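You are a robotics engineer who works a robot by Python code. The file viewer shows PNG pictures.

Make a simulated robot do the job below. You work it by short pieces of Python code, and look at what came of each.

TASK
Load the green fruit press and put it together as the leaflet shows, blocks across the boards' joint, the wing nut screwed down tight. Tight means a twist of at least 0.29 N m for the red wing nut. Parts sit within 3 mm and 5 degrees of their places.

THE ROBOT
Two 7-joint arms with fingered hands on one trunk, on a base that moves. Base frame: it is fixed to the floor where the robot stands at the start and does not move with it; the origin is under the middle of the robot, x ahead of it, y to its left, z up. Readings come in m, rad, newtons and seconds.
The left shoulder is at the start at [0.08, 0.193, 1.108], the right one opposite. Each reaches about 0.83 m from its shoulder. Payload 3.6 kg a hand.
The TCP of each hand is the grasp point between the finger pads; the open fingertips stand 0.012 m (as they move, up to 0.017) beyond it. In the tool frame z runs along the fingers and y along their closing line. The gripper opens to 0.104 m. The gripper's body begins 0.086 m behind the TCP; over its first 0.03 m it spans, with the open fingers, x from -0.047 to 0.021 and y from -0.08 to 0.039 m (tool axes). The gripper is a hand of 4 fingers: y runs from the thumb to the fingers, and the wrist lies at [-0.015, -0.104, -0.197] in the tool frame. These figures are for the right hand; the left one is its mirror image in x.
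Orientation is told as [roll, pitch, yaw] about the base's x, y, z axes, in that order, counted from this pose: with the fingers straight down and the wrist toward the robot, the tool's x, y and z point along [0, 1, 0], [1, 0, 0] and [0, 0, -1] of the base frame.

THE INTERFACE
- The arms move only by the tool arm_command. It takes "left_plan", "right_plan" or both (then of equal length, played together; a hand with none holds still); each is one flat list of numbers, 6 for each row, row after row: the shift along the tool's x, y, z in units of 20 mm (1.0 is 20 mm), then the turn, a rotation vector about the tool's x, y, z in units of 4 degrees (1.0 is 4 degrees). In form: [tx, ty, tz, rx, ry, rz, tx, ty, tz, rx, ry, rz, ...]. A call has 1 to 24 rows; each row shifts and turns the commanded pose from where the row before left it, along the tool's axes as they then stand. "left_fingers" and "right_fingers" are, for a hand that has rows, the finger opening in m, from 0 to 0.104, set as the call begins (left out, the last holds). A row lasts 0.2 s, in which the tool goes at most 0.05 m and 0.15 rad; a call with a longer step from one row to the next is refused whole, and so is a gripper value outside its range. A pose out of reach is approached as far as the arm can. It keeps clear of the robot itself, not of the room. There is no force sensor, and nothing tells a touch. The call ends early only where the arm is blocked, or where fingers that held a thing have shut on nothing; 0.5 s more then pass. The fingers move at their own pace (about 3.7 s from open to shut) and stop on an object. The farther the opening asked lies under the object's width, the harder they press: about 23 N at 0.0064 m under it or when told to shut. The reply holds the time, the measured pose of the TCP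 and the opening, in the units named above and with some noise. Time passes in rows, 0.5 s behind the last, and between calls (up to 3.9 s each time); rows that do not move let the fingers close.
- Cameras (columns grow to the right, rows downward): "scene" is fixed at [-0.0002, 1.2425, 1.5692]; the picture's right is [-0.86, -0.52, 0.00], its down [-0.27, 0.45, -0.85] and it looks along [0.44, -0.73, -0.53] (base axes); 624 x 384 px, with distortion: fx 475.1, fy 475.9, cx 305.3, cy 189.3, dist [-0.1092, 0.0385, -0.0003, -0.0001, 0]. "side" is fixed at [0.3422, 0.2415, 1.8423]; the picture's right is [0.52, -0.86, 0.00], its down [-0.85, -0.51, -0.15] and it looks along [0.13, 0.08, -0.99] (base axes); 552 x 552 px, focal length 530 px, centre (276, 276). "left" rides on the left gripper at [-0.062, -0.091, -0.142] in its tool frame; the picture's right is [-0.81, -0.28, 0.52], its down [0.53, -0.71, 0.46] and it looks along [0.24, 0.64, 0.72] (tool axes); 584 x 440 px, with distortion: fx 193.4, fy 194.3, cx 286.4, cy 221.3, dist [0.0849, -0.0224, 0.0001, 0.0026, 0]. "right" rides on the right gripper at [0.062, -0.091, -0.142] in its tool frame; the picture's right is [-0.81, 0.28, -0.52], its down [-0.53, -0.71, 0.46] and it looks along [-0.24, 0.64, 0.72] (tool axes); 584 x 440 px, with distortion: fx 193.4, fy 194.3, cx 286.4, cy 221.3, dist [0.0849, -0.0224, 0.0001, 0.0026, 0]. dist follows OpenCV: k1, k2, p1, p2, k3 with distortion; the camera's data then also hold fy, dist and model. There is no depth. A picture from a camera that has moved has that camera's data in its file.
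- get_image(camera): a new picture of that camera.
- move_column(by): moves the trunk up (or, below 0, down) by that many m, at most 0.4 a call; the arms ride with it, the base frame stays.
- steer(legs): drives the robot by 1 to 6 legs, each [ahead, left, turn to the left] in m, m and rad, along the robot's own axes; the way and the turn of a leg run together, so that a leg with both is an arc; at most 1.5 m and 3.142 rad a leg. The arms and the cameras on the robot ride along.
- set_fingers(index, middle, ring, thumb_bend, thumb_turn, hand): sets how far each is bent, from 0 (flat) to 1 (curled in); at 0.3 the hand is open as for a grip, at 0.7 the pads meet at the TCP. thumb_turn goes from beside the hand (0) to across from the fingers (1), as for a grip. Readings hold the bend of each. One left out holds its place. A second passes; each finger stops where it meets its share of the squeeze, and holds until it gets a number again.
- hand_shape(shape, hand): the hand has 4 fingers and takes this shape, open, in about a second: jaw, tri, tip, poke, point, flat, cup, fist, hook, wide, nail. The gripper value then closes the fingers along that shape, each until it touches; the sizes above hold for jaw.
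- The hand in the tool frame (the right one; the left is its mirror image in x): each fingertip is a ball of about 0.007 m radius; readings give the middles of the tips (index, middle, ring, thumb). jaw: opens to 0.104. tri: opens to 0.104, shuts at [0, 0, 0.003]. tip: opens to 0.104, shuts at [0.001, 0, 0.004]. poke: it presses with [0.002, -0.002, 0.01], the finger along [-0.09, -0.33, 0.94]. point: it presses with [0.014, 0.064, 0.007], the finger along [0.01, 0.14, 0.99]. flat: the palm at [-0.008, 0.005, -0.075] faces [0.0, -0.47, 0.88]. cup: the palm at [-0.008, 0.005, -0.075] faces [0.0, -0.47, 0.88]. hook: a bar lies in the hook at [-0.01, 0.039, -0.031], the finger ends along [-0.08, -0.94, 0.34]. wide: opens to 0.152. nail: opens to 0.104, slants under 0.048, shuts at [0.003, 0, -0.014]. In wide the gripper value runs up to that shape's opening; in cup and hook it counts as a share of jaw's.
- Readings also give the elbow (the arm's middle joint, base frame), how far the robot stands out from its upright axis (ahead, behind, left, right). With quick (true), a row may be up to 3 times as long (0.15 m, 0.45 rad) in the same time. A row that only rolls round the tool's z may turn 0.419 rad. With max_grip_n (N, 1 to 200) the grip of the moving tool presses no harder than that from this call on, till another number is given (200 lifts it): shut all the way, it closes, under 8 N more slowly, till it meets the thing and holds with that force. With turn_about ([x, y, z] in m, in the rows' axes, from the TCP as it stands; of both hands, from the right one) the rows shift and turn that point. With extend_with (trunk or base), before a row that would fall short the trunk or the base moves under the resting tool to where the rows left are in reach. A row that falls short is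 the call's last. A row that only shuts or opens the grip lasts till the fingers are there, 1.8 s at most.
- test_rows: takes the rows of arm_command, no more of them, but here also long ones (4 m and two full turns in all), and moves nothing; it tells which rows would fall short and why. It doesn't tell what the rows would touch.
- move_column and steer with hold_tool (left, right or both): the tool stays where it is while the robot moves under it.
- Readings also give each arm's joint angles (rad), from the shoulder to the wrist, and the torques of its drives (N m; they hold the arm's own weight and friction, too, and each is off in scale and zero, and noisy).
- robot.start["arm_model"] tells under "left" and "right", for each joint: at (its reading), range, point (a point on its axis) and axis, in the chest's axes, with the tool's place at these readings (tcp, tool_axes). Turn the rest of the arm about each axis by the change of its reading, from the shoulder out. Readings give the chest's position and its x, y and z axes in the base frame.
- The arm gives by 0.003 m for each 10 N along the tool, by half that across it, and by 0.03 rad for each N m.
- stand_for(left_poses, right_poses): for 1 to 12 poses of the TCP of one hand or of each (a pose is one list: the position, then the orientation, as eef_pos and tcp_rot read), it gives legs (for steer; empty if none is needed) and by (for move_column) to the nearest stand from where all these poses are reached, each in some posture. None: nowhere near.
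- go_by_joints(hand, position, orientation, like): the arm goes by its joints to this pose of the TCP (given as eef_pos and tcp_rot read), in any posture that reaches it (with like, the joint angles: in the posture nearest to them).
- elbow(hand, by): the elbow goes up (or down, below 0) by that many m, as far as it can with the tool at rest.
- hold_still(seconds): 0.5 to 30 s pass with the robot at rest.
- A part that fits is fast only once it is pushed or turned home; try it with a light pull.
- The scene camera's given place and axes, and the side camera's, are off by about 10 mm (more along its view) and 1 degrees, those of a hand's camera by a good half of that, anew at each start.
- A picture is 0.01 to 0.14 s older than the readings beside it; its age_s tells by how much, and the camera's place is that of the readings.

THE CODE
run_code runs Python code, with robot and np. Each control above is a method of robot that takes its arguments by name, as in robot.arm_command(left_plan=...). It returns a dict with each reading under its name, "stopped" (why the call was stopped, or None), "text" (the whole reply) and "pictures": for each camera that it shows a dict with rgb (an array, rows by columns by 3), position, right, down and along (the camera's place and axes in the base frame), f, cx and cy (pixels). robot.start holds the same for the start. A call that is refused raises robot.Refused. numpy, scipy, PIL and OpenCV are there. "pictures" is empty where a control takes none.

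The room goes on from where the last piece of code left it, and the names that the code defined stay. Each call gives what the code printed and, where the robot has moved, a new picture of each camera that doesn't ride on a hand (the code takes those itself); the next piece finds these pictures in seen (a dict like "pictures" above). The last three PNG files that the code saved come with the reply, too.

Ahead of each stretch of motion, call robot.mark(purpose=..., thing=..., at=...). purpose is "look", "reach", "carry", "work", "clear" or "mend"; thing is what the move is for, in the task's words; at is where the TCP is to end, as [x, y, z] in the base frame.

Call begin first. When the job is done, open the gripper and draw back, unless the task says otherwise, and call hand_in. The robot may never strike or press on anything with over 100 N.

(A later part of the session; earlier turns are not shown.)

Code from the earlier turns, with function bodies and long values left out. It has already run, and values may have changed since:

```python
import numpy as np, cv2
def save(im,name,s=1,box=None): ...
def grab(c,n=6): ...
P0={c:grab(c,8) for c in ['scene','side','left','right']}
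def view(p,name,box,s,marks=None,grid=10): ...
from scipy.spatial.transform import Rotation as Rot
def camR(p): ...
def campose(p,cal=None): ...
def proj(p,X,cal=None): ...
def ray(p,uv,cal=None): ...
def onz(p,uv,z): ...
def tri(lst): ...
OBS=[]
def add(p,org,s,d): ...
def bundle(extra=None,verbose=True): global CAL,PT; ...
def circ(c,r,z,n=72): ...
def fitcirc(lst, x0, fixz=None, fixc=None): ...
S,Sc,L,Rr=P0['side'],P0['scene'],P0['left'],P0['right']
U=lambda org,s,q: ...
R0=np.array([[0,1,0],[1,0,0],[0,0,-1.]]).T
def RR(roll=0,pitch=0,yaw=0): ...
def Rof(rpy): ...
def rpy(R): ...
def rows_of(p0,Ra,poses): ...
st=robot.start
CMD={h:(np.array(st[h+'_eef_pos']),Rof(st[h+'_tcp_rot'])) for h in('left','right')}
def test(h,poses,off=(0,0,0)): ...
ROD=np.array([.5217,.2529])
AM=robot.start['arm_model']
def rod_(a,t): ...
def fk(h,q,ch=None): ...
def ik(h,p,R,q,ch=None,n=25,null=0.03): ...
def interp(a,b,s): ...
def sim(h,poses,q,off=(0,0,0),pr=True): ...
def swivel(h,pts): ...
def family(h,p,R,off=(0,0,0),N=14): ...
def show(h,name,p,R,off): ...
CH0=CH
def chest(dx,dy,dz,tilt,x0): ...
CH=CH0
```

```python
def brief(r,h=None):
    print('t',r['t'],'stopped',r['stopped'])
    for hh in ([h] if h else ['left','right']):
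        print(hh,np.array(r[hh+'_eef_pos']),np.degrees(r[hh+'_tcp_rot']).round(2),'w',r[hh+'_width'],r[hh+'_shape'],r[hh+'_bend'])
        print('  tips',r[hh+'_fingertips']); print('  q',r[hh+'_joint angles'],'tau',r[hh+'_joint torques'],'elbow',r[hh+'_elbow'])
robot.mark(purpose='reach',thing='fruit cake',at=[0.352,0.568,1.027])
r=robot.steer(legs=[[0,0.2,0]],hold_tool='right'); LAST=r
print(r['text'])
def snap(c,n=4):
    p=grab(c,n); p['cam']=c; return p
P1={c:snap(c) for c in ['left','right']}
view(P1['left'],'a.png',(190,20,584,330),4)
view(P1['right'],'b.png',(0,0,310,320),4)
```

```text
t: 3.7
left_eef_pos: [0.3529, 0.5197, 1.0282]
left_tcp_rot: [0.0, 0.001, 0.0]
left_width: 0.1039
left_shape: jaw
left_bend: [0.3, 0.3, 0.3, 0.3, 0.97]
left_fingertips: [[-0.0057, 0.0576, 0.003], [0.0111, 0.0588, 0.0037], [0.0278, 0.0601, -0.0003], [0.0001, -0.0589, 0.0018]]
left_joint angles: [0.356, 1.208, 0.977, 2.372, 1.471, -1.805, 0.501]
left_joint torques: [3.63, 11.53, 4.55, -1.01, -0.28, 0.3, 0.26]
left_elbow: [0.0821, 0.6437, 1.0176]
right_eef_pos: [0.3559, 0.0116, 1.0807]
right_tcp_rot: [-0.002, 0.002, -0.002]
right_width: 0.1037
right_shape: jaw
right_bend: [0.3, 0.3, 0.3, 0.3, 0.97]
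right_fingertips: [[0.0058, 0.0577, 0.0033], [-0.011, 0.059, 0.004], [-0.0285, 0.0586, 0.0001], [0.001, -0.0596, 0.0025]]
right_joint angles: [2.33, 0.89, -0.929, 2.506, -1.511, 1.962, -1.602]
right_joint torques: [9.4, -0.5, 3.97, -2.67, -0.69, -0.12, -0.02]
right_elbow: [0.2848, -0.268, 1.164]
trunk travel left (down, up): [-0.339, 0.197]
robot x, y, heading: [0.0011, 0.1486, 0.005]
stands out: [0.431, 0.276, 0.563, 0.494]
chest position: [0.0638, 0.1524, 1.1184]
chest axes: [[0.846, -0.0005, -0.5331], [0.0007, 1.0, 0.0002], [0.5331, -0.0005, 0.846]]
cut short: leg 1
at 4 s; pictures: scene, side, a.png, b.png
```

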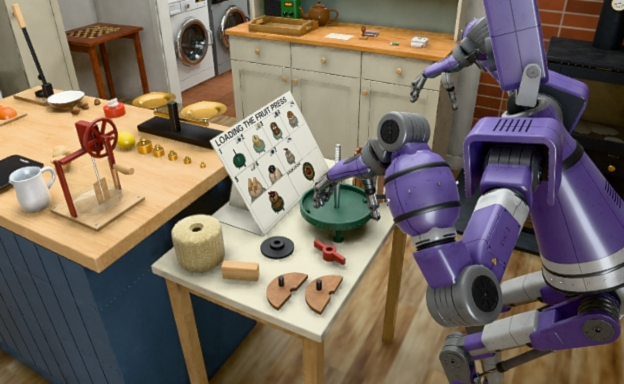

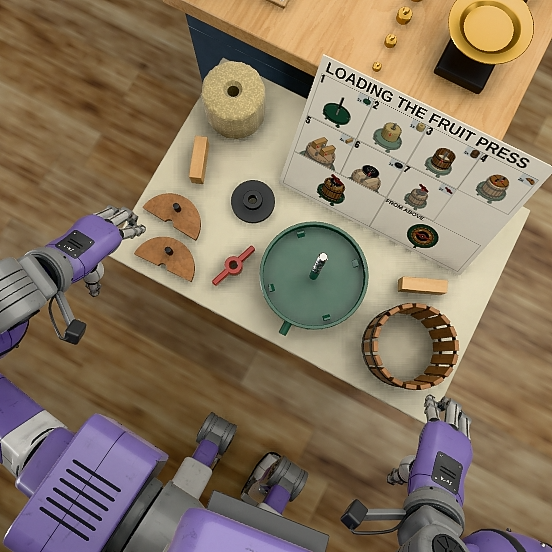

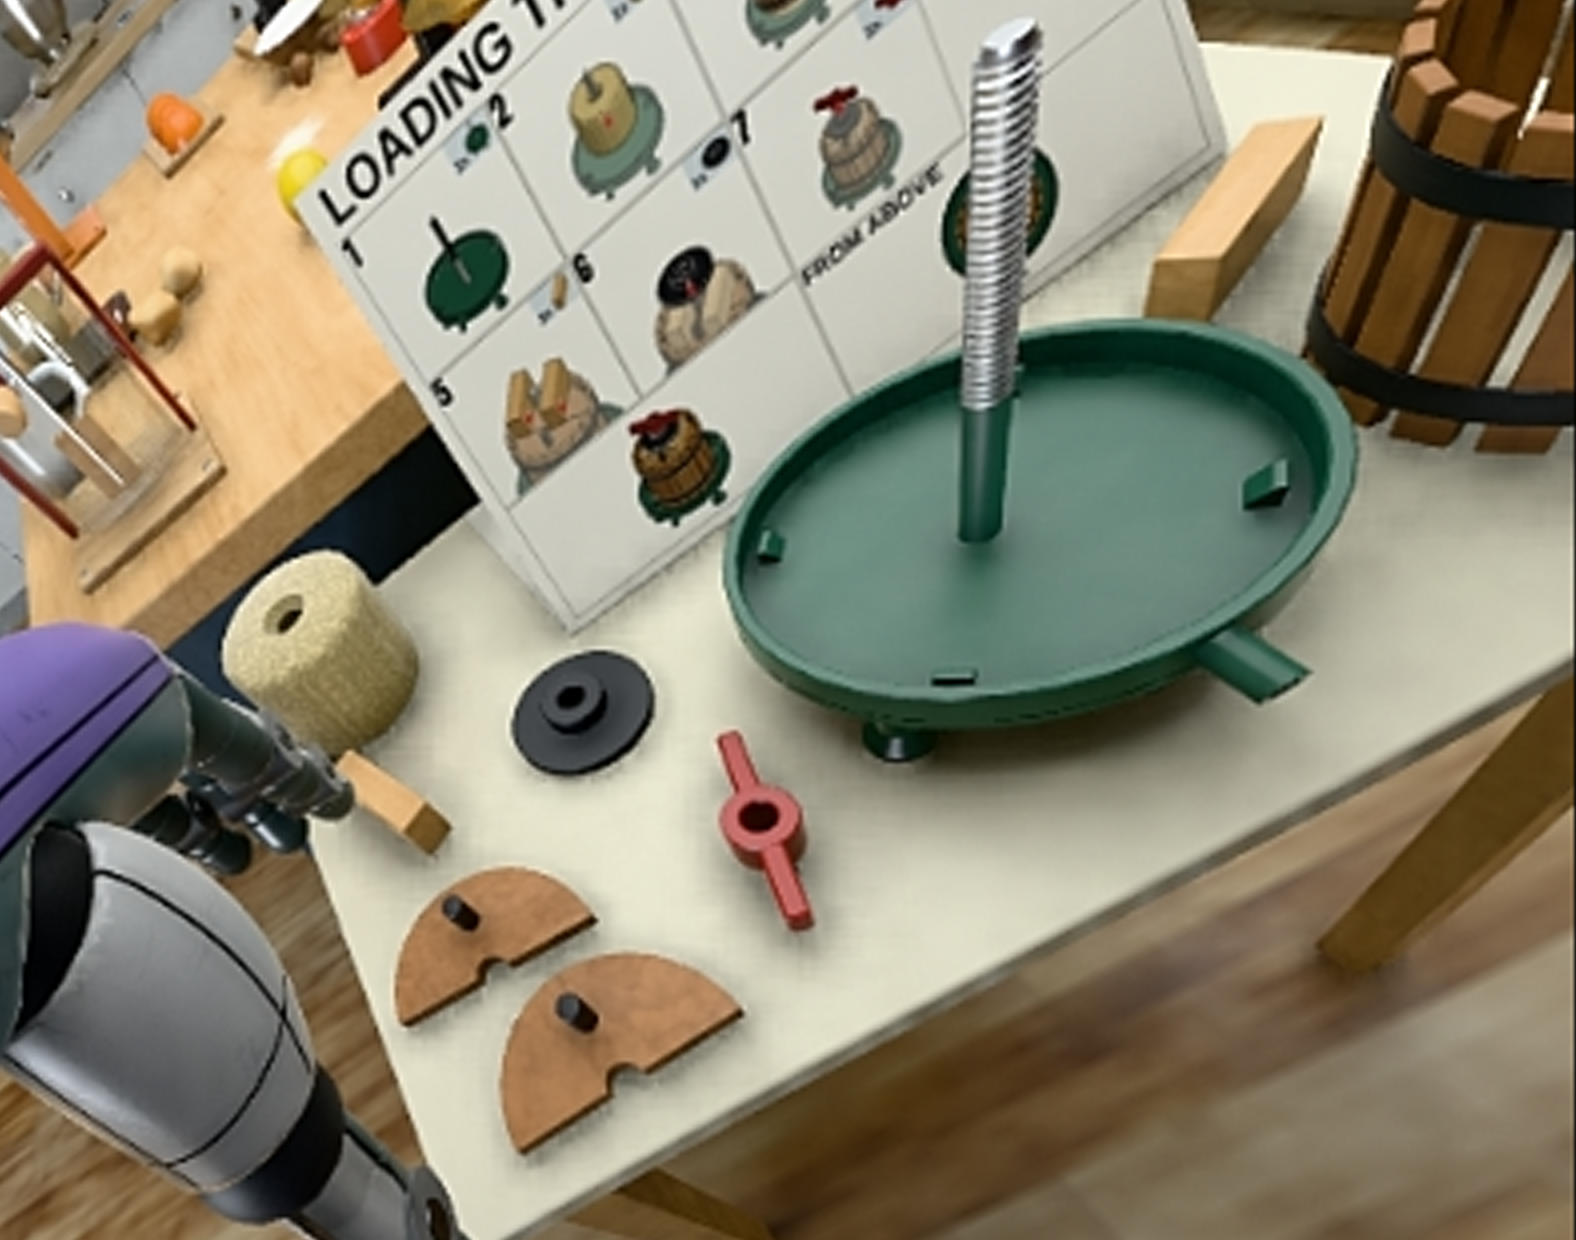

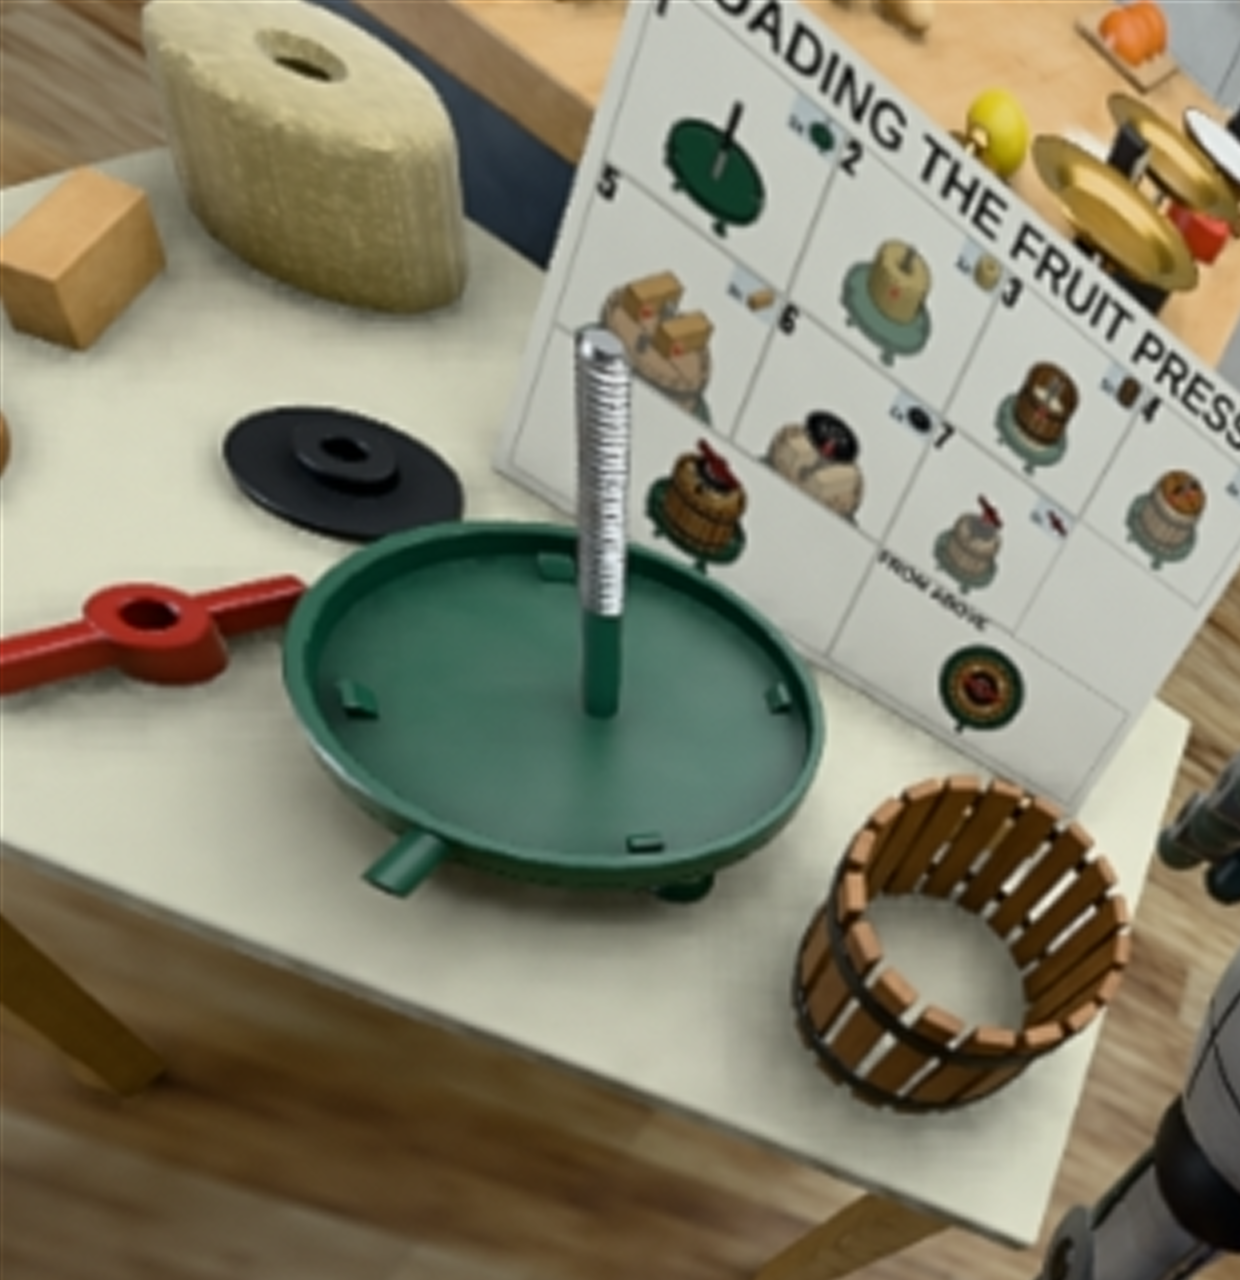

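```python
add(P1['left'],(190,20),4,dict(rodtop=(1008,35),rodbase=(979,531),plate=(569,696),nut=(758,816),cake=(283,613),k1=(452,904),k2=(568,1004),b1L=(402,1021),b1R=(595,915),b2L=(519,1149),b2R=(742,1010),iBL=(574,618),r3L=(509,510),c56=(566,256),c67=(726,118),lTL=(296,199),B1=(1154,260),B4=(1223,259),B2=(1259,121),B3=(1323,117),A3=(432,803),A4=(412,827),iBR=(1211,152)))
add(P0['side'],(270,130),5,dict(B3=(882,809)))
bundle()
def sync(r):
    global CH,LAST
    LAST=r
    for h in('left','right'): CMD[h]=(np.array(r[h+'_eef_pos']),Rof(r[h+'_tcp_rot']))
    CH=(np.array(r['chest position']),np.array(r['chest axes']).T)
sync(LAST)
for y in (45,55,65):
    Rg=RR(-45,0,y); g=np.array([.751,.577,.835])
    print(y,test('left',[(g-Rg[:,2]*.13,Rg),(g,Rg),([.72,.56,.95],Rg),([.6,.42,1.11],RR(-45,0,25)),([*ROD,1.11],RR(-45,0,0)),([*ROD,.89],RR(-45,0,0))])['text'].split('\n')[0])
print(test('left',[([.419,.527,.85],RR(0,0,-60)),([.419,.527,.79],RR(0,0,-60)),([.556,.253,1.06],RR(0,0,-60)),([.556,.253,.95],RR(0,0,-60)),([.5,.45,1.0],RR(0,0,0)),([.503,.562,.85],RR(0,0,65)),([.503,.562,.79],RR(0,0,65)),([.5,.45,1.0],RR(0,0,-30)),([.488,.253,1.0],RR(0,0,-115)),([.488,.253,.95],RR(0,0,-115))])['text'])
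print(test('right',[([.42,.03,1.0],RR(0,-15,0)),([.42,.03,.88],RR(0,-15,0))])['text'])
print(test('right',[([.45,-.02,1.0],RR(0,-15,50)),([.45,-.02,.88],RR(0,-15,50)),([.45,-.02,1.15],RR(0,-15,50)),([.47,.2,1.15],RR(0,-15,50)),([.47,.2,.93],RR(0,-15,50)),([.5,.1,1.05],RR(0,0,0)),([.625,.055,.9],RR(0,0,-63)),([.625,.055,.79],RR(0,0,-63))])['text'])
```

```text
scene [ 0.0028  0.0035 -0.0128  0.003  -0.0215  0.006 ]
side [ 0.0002 -0.0015  0.0042 -0.0023  0.0093 -0.0096]
left [-0.0004 -0.0043 -0.0009  0.0013  0.0044 -0.002 ]
right [-0.0009  0.001   0.0003  0.0009 -0.005  -0.0032]
A1 [0.65   0.6125 0.7967] [0.0036 0.0034 0.0034] [0.5, 0.2, 0.6]
A2 [0.6607 0.591  0.7964] [0.0036 0.0033 0.0034] [0.1, 0.1, 0.4]
A3 [0.5787 0.5536 0.7969] [0.0035 0.0032 0.0034] [0.2, 0.5, 0.4, 1.4]
A4 [0.5691 0.574  0.7966] [0.0035 0.0032 0.0034] [0.1, 0.5, 1.7]
B1 [0.6195 0.1001 0.7966] [0.0036 0.003  0.0034] [0.2, 0.1, 0.2]
B2 [0.6591 0.0204 0.7969] [0.0038 0.0031 0.0034] [0.3, 0.6, 0.7]
B3 [0.6369 0.0105 0.7965] [0.0037 0.0032 0.0037] [0.1, 0.1]
B4 [0.5961 0.0899 0.7966] [0.0036 0.003  0.0034] [0.4, 0.8, 0.4]
b1L [0.4697 0.6308 0.7676] [0.0035 0.0031 0.0035] [0.3, 0.1, 0.3]
b1R [0.4684 0.4985 0.7678] [0.0035 0.003  0.0035] [0.9, 0.2, 0.9, 0.4]
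b2L [0.3784 0.5913 0.7681] [0.0034 0.003  0.0034] [0.3, 0.2, 0.8, 0.6]
b2R [0.3899 0.4603 0.7678] [0.0034 0.003  0.0035] [0.9, 0.8, 0.5]
bm [0.6825 0.207  0.7685] [0.0038 0.0032 0.0036] [0.8, 0.6, 0.7]
c34 [0.7754 0.1125 0.9223] [0.0037 0.0031 0.0035] [0.1, 0.6, 0.8]
c56 [0.7621 0.3154 0.9224] [0.0035 0.0031 0.0035] [0.5, 0.2, 0.7, 2.0, 1.0]
c67 [0.7668 0.215  0.9224] [0.0036 0.003  0.0034] [0.4, 0.5, 1.6, 0.9, 0.3]
cake [0.7524 0.5803 0.8593] [0.0037 0.0034 0.0035] [0.4, 0.5, 0.4, 0.1]
fa [0.7079 0.1085 0.8051] [0.0039 0.0031 0.0039] [0.4, 0.1, 0.1, 0.2]
iBL [0.669  0.4107 0.7683] [0.0036 0.0031 0.0036] [0.0, 0.6, 0.4, 0.3, 0.5]
iBR [0.694  0.0058 0.7681] [0.0038 0.0032 0.0036] [0.3, 0.1, 1.3]
k1 [0.5032 0.5646 0.7963] [0.0035 0.003  0.0035] [0.1, 0.1, 0.1]
k2 [0.4189 0.5288 0.7964] [0.0034 0.0029 0.0036] [0.1, 0.2, 0.2]
lTL [0.8159 0.4277 1.0249] [0.0035 0.0032 0.0034] [0.4, 0.4, 0.3, 0.9]
nut [0.4624 0.4033 0.7869] [0.0033 0.0028 0.0033] [0.3, 0.2, 0.3, 0.1, 0.1]
plate [0.6004 0.4437 0.7812] [0.0035 0.003  0.0035] [0.2, 0.4, 0.1, 0.1, 0.3]
r3L [0.7115 0.4117 0.8445] [0.0036 0.0031 0.0036] [0.1, 0.6, 0.1, 0.4]
r3R [0.7373 0.0091 0.8445] [0.0039 0.0032 0.0036] [0.2, 0.3, 0.5]
rodbase [0.5233 0.2539 0.8115] [0.0032 0.0027 0.0034] [0.2, 0.5, 0.7, 0.1, 0.3]
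rodtop [0.5234 0.2539 1.0089] [0.0032 0.0027 0.0031] [0.4, 0.5, 0.7, 0.2, 0.5]
s4 [0.7828 0.0122 0.9224] [0.0039 0.0031 0.0035] [0.3, 0.3, 0.2]
s7 [0.733  0.1101 0.8447] [0.0038 0.0031 0.0036] [0.3, 0.1, 0.7]
tFL [0.8479 0.6738 0.7537] [0.0042 0.0038 0.0036] [0.4, 0.3]
tFR [ 0.8952 -0.0663  0.7538] [0.0046 0.0037 0.0036] [0.1, 0.5]
tNL [0.3472 0.6427 0.7537] [0.0035 0.0031 0.0035] [0.3, 0.2, 0.2]
tNR [ 0.397  -0.0987  0.7537] [0.0036 0.0033 0.0036] [0.4, 0.2]
45 every row is in reach
55 every row is in reach
65 every row is in reach
every row is in reach
left fingertips at the last pose, as now bent (base frame): [[0.458, 0.204, 0.947], [0.473, 0.196, 0.946], [0.488, 0.188, 0.95], [0.513, 0.307, 0.948]]
right hand would fall short: row 1, 2 (row 1: joint 4 at its end (1 is at the shoulder); short by 0.1 m and 0.262 rad; the last pose is in reach with the trunk moved by 0.1 m; with extend_with the robot looks for a place from which the rows are in reach)
right fingertips at the last pose, as now bent (base frame): [[0.477, 0.036, 0.892], [0.478, 0.019, 0.892], [0.477, 0.002, 0.896], [0.363, 0.03, 0.863]]
right hand would fall short: row 1, 2, 3 (row 1: joint 4 at its end (1 is at the shoulder); short by 0.119 m and 0.855 rad; another posture of the arm reaches the last pose; with extend_with the robot looks for a place from which the rows are in reach)
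right fingertips at the last pose, as now bent (base frame): [[0.657, 0.006, 0.788], [0.642, -0.003, 0.787], [0.627, -0.01, 0.791], [0.598, 0.107, 0.789]]
at 4 s; pictures: scene, side
```

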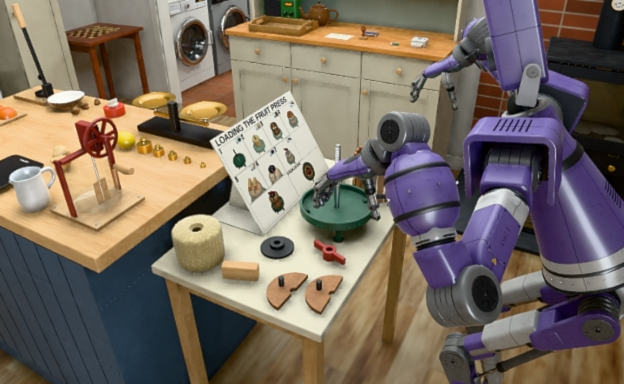

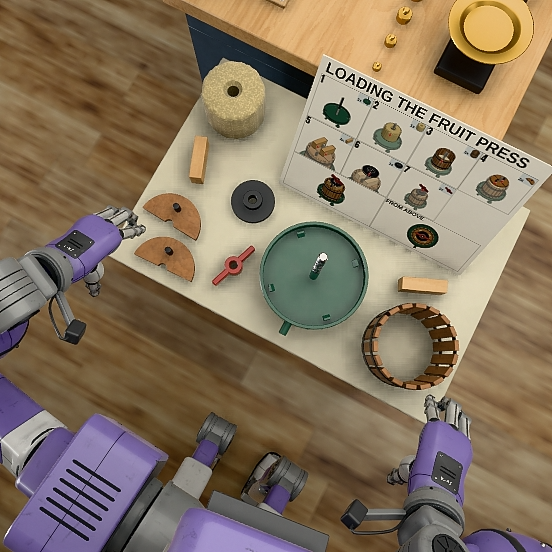

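```python
from scipy.interpolate import PchipInterpolator
def path(start,wps,v=.04,w=.13,nmin=3,ease=True):
    ps=[start[0]]+[np.array(p,float) for p,_ in wps]; Rs=[start[1]]+[R for _,R in wps]
    E=np.unwrap(np.array([rpy(R) for R in Rs]),axis=0)
    d=[0]+[max(np.linalg.norm(ps[i+1]-ps[i])/v,Rot.from_matrix(Rs[i].T@Rs[i+1]).magnitude()/w,1e-3) for i in range(len(wps))]
    u=np.cumsum(d); sp=PchipInterpolator(u,np.c_[np.array(ps),E])
    uu=np.linspace(0,u[-1],400); Y=sp(uu); Ro=Rot.from_euler('xyz',Y[:,3:])
    c=np.r_[0,np.cumsum(np.maximum(np.linalg.norm(np.diff(Y[:,:3],axis=0),axis=1)/v,(Ro[:-1].inv()*Ro[1:]).magnitude()/w)+1e-9)]
    n=nmin
    while True:
        k=np.arange(n); wt=np.minimum(1,np.minimum(k+1,n-k)/2.5) if ease else np.ones(n)
        if wt.sum()>=c[-1]-1e-6: break
        n+=1
    s=np.cumsum(wt)/wt.sum()*c[-1]; Y=sp(np.interp(s,c,uu))
    return [(y[:3],Rof(y[3:])) for y in Y]
def play(plans,fingers={},check=True,quiet=False,**kw):
    global LAST,CH
    n=max(len(v) for v in plans.values())
    plans={h:v+[v[-1]]*(n-len(v)) for h,v in plans.items()}
    if check:
        k=int(np.ceil(n/24)); t=robot.test_rows(**{h+'_plan':rows_of(*CMD[h],v[(n-1)%k::k]) for h,v in plans.items()})['text']
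        if 'fall short' in t: print('NOT RUN:',t); raise RuntimeError('reach')
    for i in range(0,n,24):
        a={h+'_plan':rows_of(*CMD[h],v[i:i+24]) for h,v in plans.items()}
        if i==0: a.update({h+'_fingers':f for h,f in fingers.items() if f is not None})
        r=robot.arm_command(**a,**kw); LAST=r
        CH=(np.array(r['chest position']),np.array(r['chest axes']).T)
        for h,v in plans.items(): CMD[h]=v[i:i+24][-1]
        extra=[k for k in r if k not in robot.start]
        if r['stopped'] or extra: print('STOP/EXTRA',r['stopped'],{k:r[k] for k in extra})
        if r['stopped']: sync(r); break
    if not quiet:
        for h in plans:
            brief(r,h); print('  err mm',((np.array(r[h+'_eef_pos'])-CMD[h][0])*1000).round(1),'deg',np.degrees(Rot.from_matrix(Rof(r[h+'_tcp_rot'])@CMD[h][1].T).as_rotvec()).round(2))
    return r
def go(h,wps,f=None,v=.04,w=.13,nmin=3,ease=True,**kw): return play({h:path(CMD[h],wps,v,w,nmin,ease)},{h:f},**kw)
def meas(h): return np.array(LAST[h+'_eef_pos']),Rof(LAST[h+'_tcp_rot'])
# hand geometry from the start picture
tp=np.array(st['left_eef_pos'])
for nm,q,y in [('ttip',(708,828),0),('tIP',(680,730),0),('tcuff',(650,580),0),('tbase',(625,470),0),('tcuff_in',(612,585),0),('tbase_in',(565,470),0),('rkn',(285,475),.028),('rPIP',(170,565),.028),('rtip',(152,730),.028),('palm',(440,482),.03),('palm2',(330,510),.03)]:
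    t,d=ray(Sc,U((335,100),10,q)); X=t+d*(tp[1]+y-t[1])/d[1]; print(nm,R0.T@(X-tp))
CAKE=PT['cake'].copy()
Rg=RR(-45,0,55); g=np.array([CAKE[0],CAKE[1],CAKE[2]-.027])
pre=g-Rg[:,2]*.10+[0,0,.02]
robot.mark(purpose='reach',thing='fruit cake',at=[float(x) for x in g])
r=robot.hand_shape(shape='wide',hand='left'); brief(r,'left')
r=go('left',[(pre,Rg)])
P2=snap('left'); view(P2,'a.png',(130,0,584,400),3.5)
```

```text
ttip [ 0.     -0.0645  0.0048]
tIP [ 0.     -0.0555 -0.0179]
tcuff [-0.     -0.0451 -0.0528]
tbase [ 0.     -0.037  -0.0776]
tcuff_in [ 0.     -0.0365 -0.0492]
tbase_in [ 0.     -0.0232 -0.0741]
rkn [ 0.028   0.0311 -0.0711]
rPIP [ 0.028   0.0583 -0.0415]
rtip [0.028  0.0612 0.0023]
palm [ 0.03   -0.0064 -0.0799]
palm2 [ 0.03    0.0189 -0.0665]
t 4.6 stopped None
left [0.353  0.5199 1.0281] [ 0.    0.06 -0.11] w 0.1503 wide [0.14, 0.18, 0.16, 0.0, 1.0]
  tips [[-0.0055, 0.0823, -0.0142], [0.011, 0.0799, -0.0097], [0.0283, 0.0789, -0.0134], [-0.0009, -0.0828, -0.0151]]
  q [0.356, 1.208, 0.977, 2.372, 1.471, -1.805, 0.499] tau [3.43, 10.93, 4.57, -0.8, -0.31, 0.31, 0.19] elbow [0.0821, 0.6437, 1.0176]
STOP/EXTRA None {"left joints allow a turn about the tool's z of": [1.396, -1.222]}
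t 7.5 stopped None
left [0.6951 0.6228 0.9237] [-45.15   0.17  54.83] w 0.1513 wide [0.14, 0.16, 0.13, 0.0, 1.0]
  tips [[-0.0053, 0.0825, -0.0137], [0.011, 0.0831, -0.0132], [0.0281, 0.0834, -0.0176], [-0.0006, -0.0845, -0.0149]]
  q [-0.525, 2.112, 0.579, 1.283, 1.136, -0.25, 2.016] tau [12.35, 5.44, 6.17, -3.29, -0.21, 0.08, 0.19] elbow [0.2492, 0.6069, 1.1648]
  err mm [0.6 1.9 0.7] deg [-0.23 -0.02 -0.17]
at 8 s; pictures: scene, side, a.png
```

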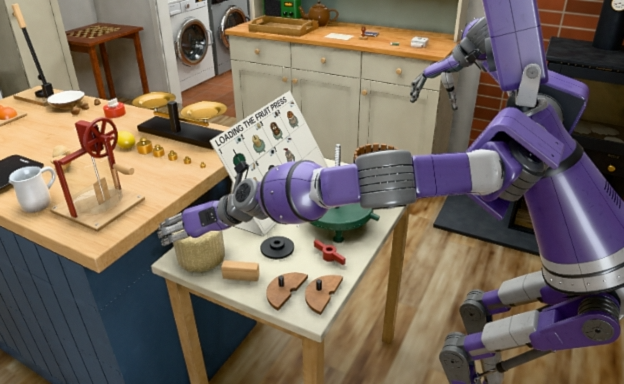

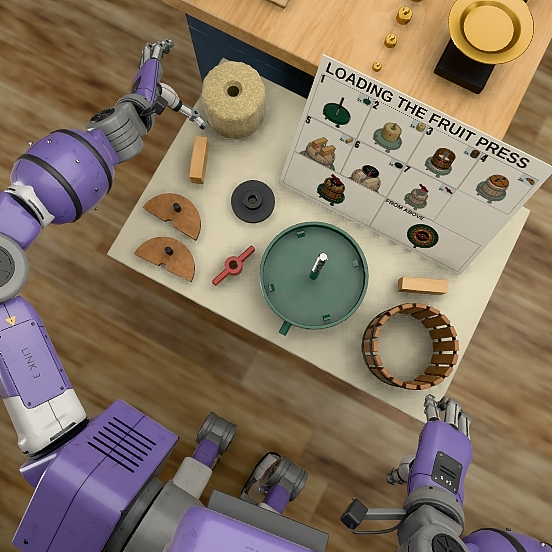

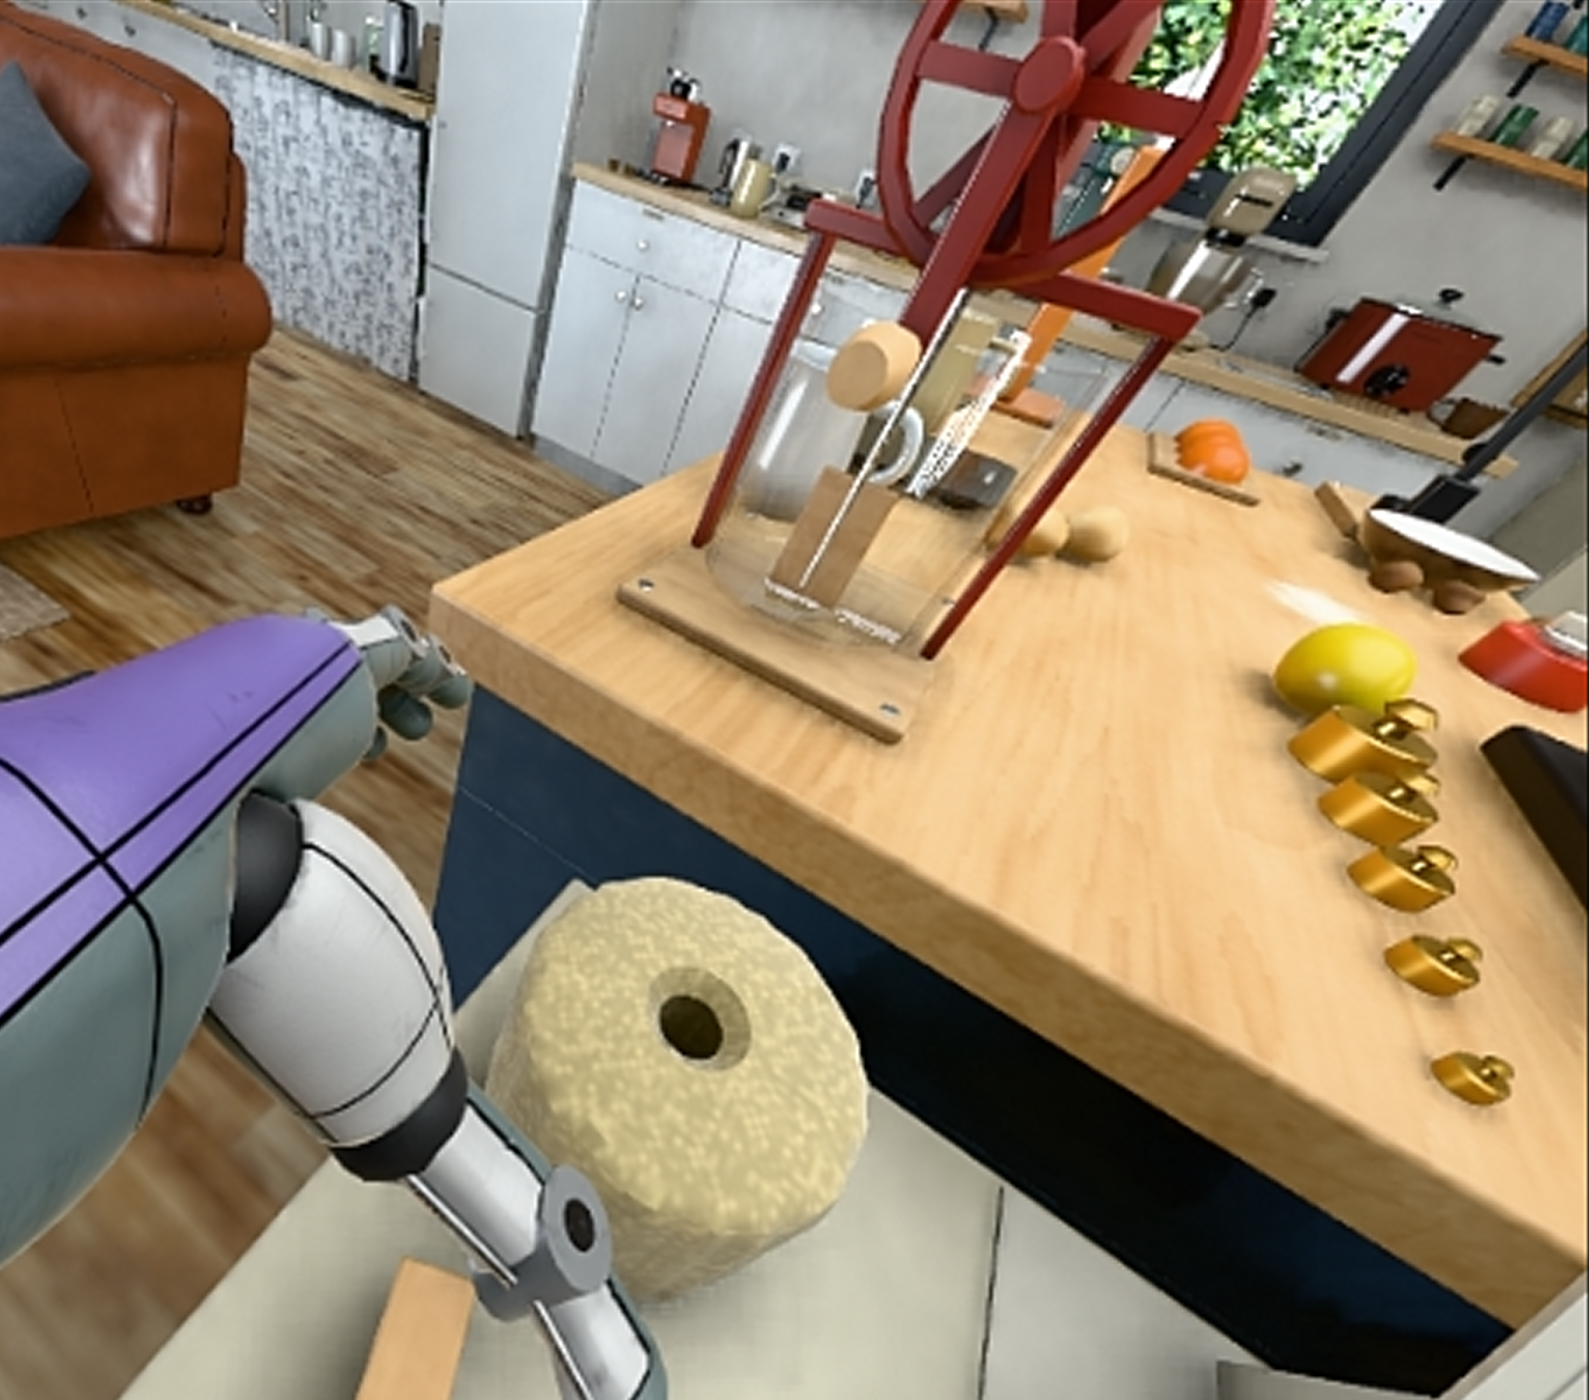

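```python
add(P2,(130,0),3.5,dict(cake=(700,1018),A1=(404,1259),tFL=(578,881),w1=(1495,1064),w2=(1463,947)))
add(Sc,(140,130),5,dict(w1=(311,163),w2=(233,134)))
add(S,(100,40),5,dict(w1=(1382,124)))
bundle(verbose=False); print(PT['cake'],PT['rodtop'],PT['tFL'],PT['A1'])
print([ (k,np.round(proj(p,PT[k])-uv,1)) for p,k,uv in OBS if p is P2])
print('cake top',fitcirc([(P2,(130,0),3.5,[(655,877),(765,918),(832,995),(868,1090),(850,1170),(565,918)])],[.75,.577,.86,.06],fixz=PT['cake'][2]-.004))
CAKE=PT['cake'].copy()
Rg=RR(-68,0,55); g=np.array([CAKE[0],CAKE[1],CAKE[2]-.030])-Rg@np.array([0,.008,.008])
print(g)
wp=[(g-Rg[:,2]*.035+[0,0,.008],Rg),(g,Rg)]
pl=path(CMD['left'],wp,v=.02,w=.1)
HM=np.array([[-.0053,.0825,-.0137,.007],[.011,.083,-.013,.007],[.028,.083,-.0176,.007],[0,-.0845,-.015,.007],[0,-.068,-.036,.011],[0,-.05,-.058,.012],[0,-.035,-.078,.017],[.028,.068,-.052,.01],[.028,.031,-.073,.012],[.03,0,-.09,.012]])
for p,R in pl:
    X=p+HM[:,:3]@R.T; dr=np.linalg.norm(X[:,:2]-CAKE[:2],axis=1)-.063; dz=X[:,2]-CAKE[2]
    d=np.where((dr>0)&(dz>0),np.hypot(dr,dz),np.maximum(dr,dz))-HM[:,3]; print(p,d.min().round(4),d.argmin())
print(test('left',wp+[([.72,.56,.95],Rg),([.6,.42,1.11],RR(-68,0,25)),([*ROD,1.11],RR(-68,0,0)),([*ROD,.885],RR(-68,0,0))])['text'])
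q=sim('left',wp+[([.72,.56,.95],Rg),([.6,.42,1.11],RR(-68,0,25)),([*ROD,1.11],RR(-68,0,0)),([*ROD,.885],RR(-68,0,0))],LAST['left_joint angles'])
```

```text
scene [ 0.0024  0.0029 -0.0052  0.005  -0.0208  0.0077]
side [ 0.0011 -0.0015  0.0054 -0.0024  0.0126 -0.0079]
left [ 0.0011 -0.0082  0.0001  0.0025  0.0066 -0.0008]
right [ 0.0016  0.001   0.0017  0.0002 -0.0028 -0.0023]
[0.7534 0.5746 0.8605] [0.5251 0.2503 1.0096] [0.85   0.6673 0.7548] [0.6515 0.6072 0.7979]
[('cake', array([-0.1, -0.3])), ('A1', array([ 0.3, -0.2])), ('tFL', array([-0.3, -0.1])), ('w1', array([-0. ,  0.6])), ('w2', array([-0.,  0.]))]
cake top (array([0.7556, 0.5742, 0.8565, 0.06  ]), np.float64(0.48))
[0.7427 0.5723 0.8335]
[0.6946 0.6196 0.9184] 0.0786 1
[0.6953 0.6166 0.9092] 0.0694 1
[0.6975 0.6123 0.8972] 0.0577 1
[0.7015 0.6069 0.884 ] 0.0453 1
[0.7079 0.5995 0.8691] 0.0331 1
[0.7158 0.5912 0.8551] 0.0208 0
[0.7266 0.5826 0.8437] 0.0126 0
[0.7372 0.5757 0.8366] 0.0081 0
[0.7427 0.5723 0.8335] 0.0067 0
left hand would fall short: row 1, 2, 3 (row 1: joint 1, 7 at its end (1 is at the shoulder); short by 0.024 m and 0.122 rad; another posture of the arm reaches the last pose; with extend_with the robot looks for a place from which the rows are in reach)
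left fingertips at the last pose, as now bent (base frame): [[0.604, 0.264, 0.896], [0.605, 0.269, 0.88], [0.605, 0.28, 0.866], [0.437, 0.267, 0.891]]
1 [-1.15  1.94  1.64  1.39 -0.4  -0.32  3.  ] err 0.233 marg 0.00 elbow [0.22 0.63 1.09]
2 [-1.15  2.02  1.66  1.32 -0.42 -0.36  3.  ] err 0.265 marg 0.00 elbow [0.24 0.61 1.09]
3 [-1.09  1.98  1.37  1.4   0.14 -0.3   2.87] err 0.239 marg 0.00 elbow [0.23 0.62 1.09]
4 [ 0.28  2.24 -0.    1.87  1.25  0.24  2.15] err 0.000 marg 0.17 elbow [0.16 0.59 1.28]
5 [0.13 2.24 0.33 2.08 0.96 0.25 2.33] err 0.000 marg 0.32 elbow [0.19 0.58 1.28]
6 [-0.97  2.03  0.97  1.95  1.38  0.23  1.31] err 0.000 marg 0.13 elbow [0.24 0.61 1.1 ]
at 8 s; pictures: scene, side
```

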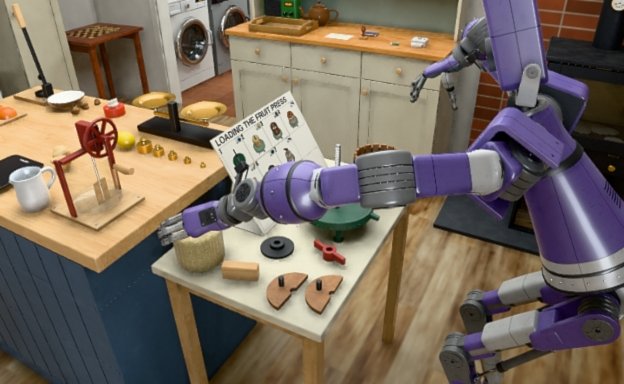

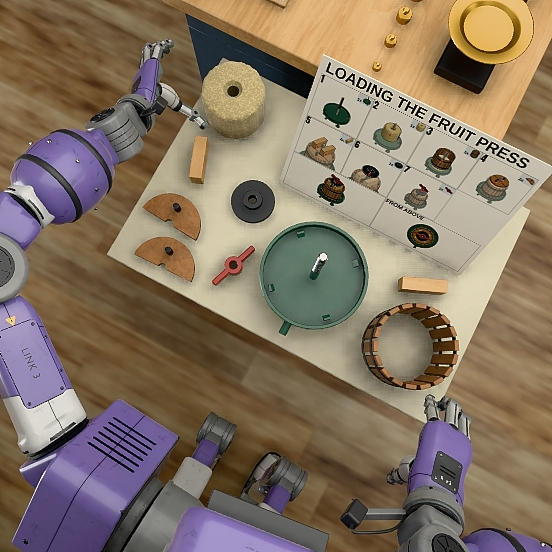

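```python
for th in (68,62,56):
  for y in (30,37,45,52):
    Rg=RR(-th,0,y); g=np.array([CAKE[0],CAKE[1],CAKE[2]-.030])-Rg@np.array([0,.008,.008])
    wp=[(g-Rg[:,2]*.035+[0,0,.008],Rg),(g,Rg)]
    print(th,y,test('left',wp+[(g+[0,0,.06],Rg),([.6,.42,1.11],RR(-th,0,25)),([*ROD,1.11],RR(-th,0,0)),([*ROD,.885],RR(-th,0,0))])['text'].split('\n')[0][:150])
```

```text
68 30 left hand would fall short: row 1, 2, 3 (row 1: joint 1 at its end (1 is at the shoulder); short by 0.012 m and 0.087 rad; another posture of the arm 
68 37 left hand would fall short: row 2 (row 2: joint 1, 2 at its end (1 is at the shoulder); short by 0.01 m and 0.0 rad; another posture of the arm reache
68 45 every row is in reach
68 52 left hand would fall short: row 1, 2, 3 (row 1: joint 1, 7 at its end (1 is at the shoulder); short by 0.025 m and 0.122 rad; another posture of the a
62 30 left hand would fall short: row 1, 2, 3 (row 1: joint 1 at its end (1 is at the shoulder); short by 0.008 m and 0.052 rad; another posture of the arm 
62 37 every row is in reach
62 45 every row is in reach
62 52 left hand would fall short: row 1, 2, 3 (row 1: joint 1, 7 at its end (1 is at the shoulder); short by 0.01 m and 0.035 rad; another posture of the ar
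56 30 left hand would fall short: row 2 (row 2: joint 1, 2 at its end (1 is at the shoulder); short by 0.032 m and 0.017 rad; another posture of the arm rea
56 37 every row is in reach
56 45 every row is in reach
56 52 every row is in reach
at 8 s; pictures: scene, side
```

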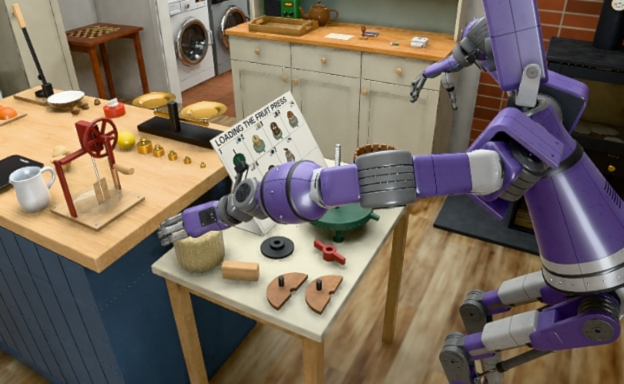

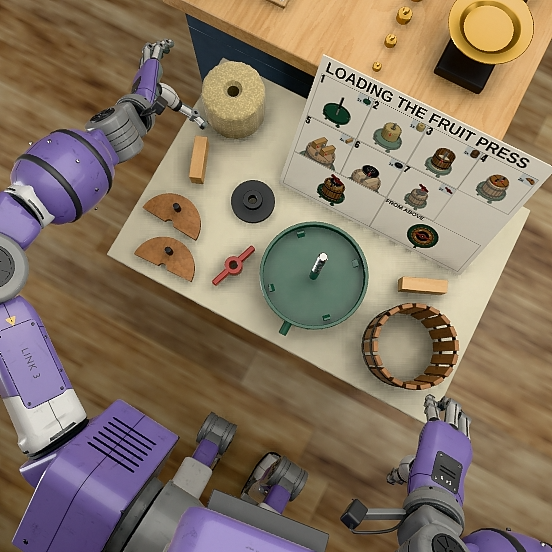

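```python
CAKE=np.array([.7540,.5752,.8605])
Rg=RR(-64,0,44); g=np.array([CAKE[0],CAKE[1],CAKE[2]-.031])-Rg@np.array([0,.007,.006])
r=go('left',[(g-Rg[:,2]*.035+[0,0,.008],Rg),(g,Rg)],v=.02,w=.1)
P3=snap('left'); view(P3,'a.png',(130,100,584,440),3.5)
view(snap('side'),'b.png',(130,20,330,200),5)
```

```text
STOP/EXTRA None {"left joints allow a turn about the tool's z of": [0.175, -0.349]}
t 9.8 stopped None
left [0.7449 0.5774 0.832 ] [-64.23   0.    43.95] w 0.1513 wide [0.14, 0.16, 0.13, 0.0, 1.0]
  tips [[-0.0053, 0.0825, -0.0137], [0.011, 0.0831, -0.0132], [0.0281, 0.0834, -0.0176], [-0.0006, -0.0845, -0.0149]]
  q [-1.168, 2.34, 0.852, 0.714, 1.204, 0.394, 2.119] tau [14.95, -1.36, 3.99, -3.98, 0.39, 0.25, 0.1] elbow [0.3089, 0.5554, 1.05]
  err mm [-0.3  3.2 -0.1] deg [-0.16 -0.16 -0.05]
at 10 s; pictures: scene, side, a.png, b.png
```

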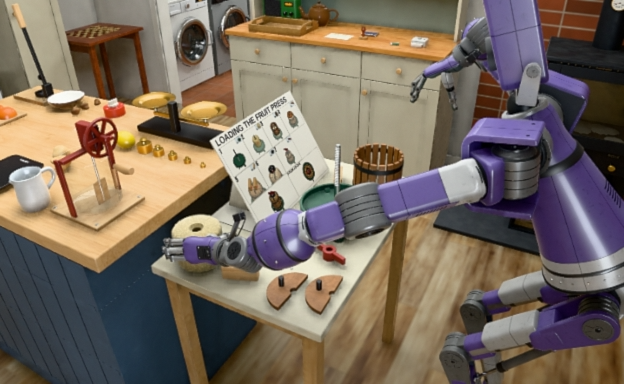

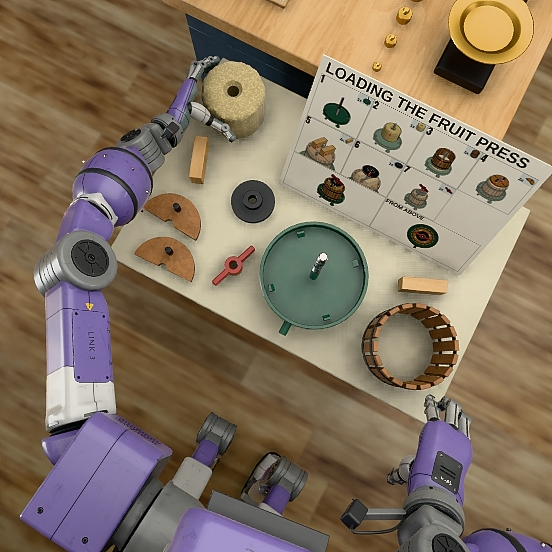

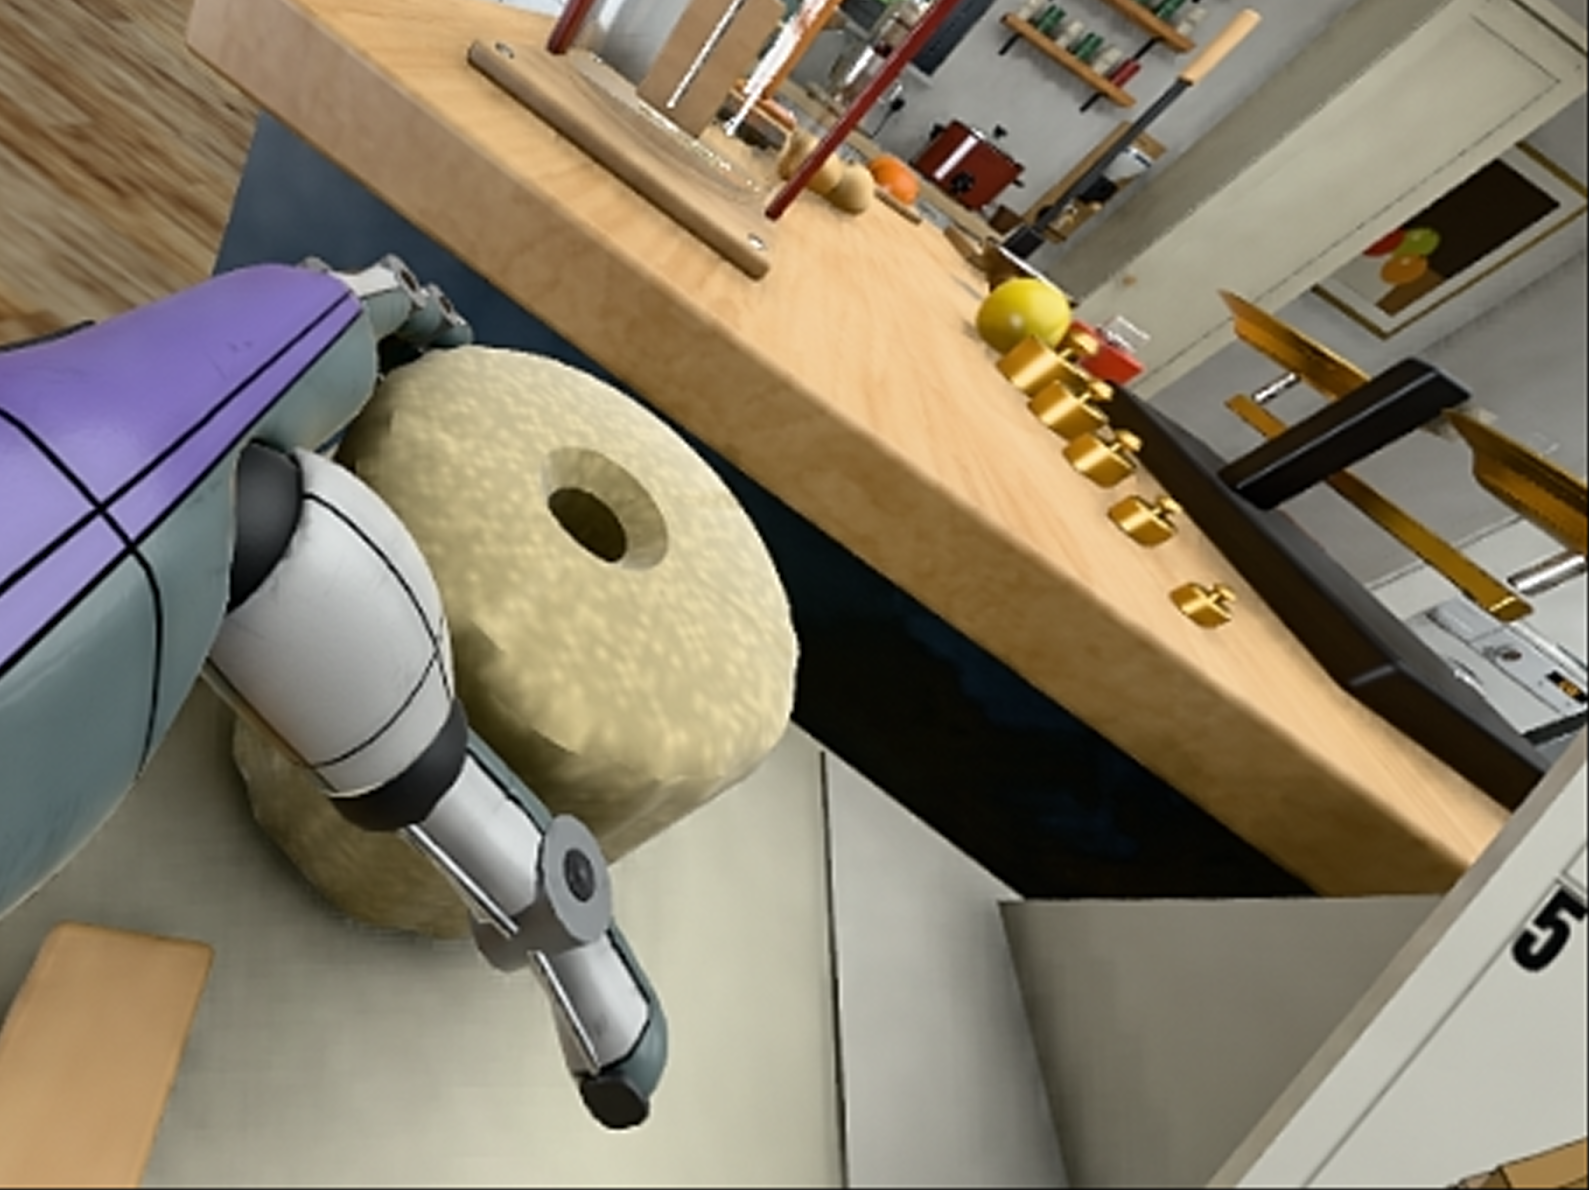

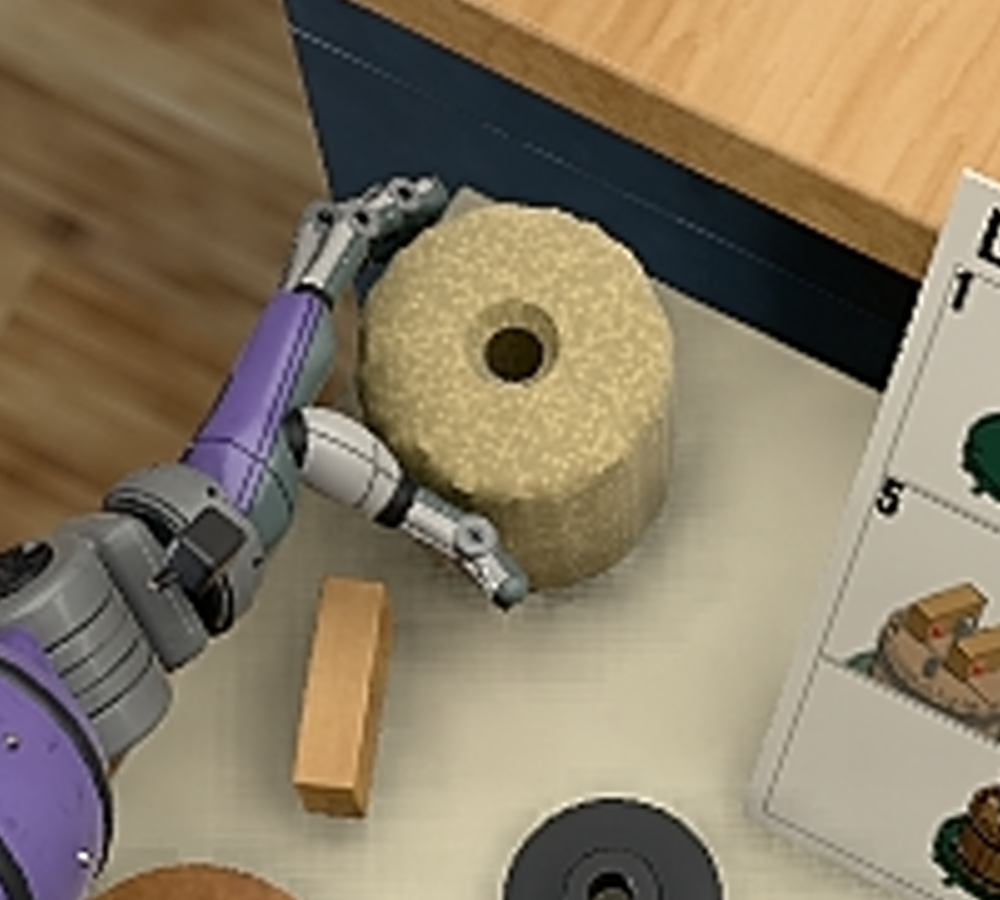

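```python
add(P3,(130,100),3.5,dict(cake=(605,507),A1=(56,923),A2=(214,945),w1=(1223,594),w2=(1169,506)))
def grip(h,f,n=1,**kw): return play({h:[CMD[h]]*n},{h:f},check=False,**kw)
r=grip('left',0.0,1)
P4=snap('left'); view(P4,'a.png',(130,100,584,440),3.5)
S4=snap('side'); p,R=meas('left')
view(S4,'b.png',(130,20,330,200),5,marks=proj(S4,p+np.array(LAST['left_fingertips'])@R.T))
```

```text
STOP/EXTRA None {"left joints allow a turn about the tool's z of": [0.175, -0.349]}
t 12.5 stopped None
left [0.7439 0.5776 0.8323] [-64.11  -0.17  44.  ] w 0.1289 wide [0.24, 0.24, 0.24, 0.0, 1.0]
  tips [[-0.0068, 0.0714, -0.0064], [0.0109, 0.07, -0.0025], [0.0284, 0.0678, -0.0049], [0.0002, -0.0623, -0.0015]]
  q [-1.168, 2.339, 0.855, 0.714, 1.204, 0.396, 2.114] tau [14.56, -0.05, 3.83, -3.91, 0.22, 0.39, 0.29] elbow [0.3081, 0.5558, 1.0542]
  err mm [-1.3  3.4  0.2] deg [ 0.04 -0.2   0.  ]
at 12 s; pictures: scene, side, a.png, b.png
```

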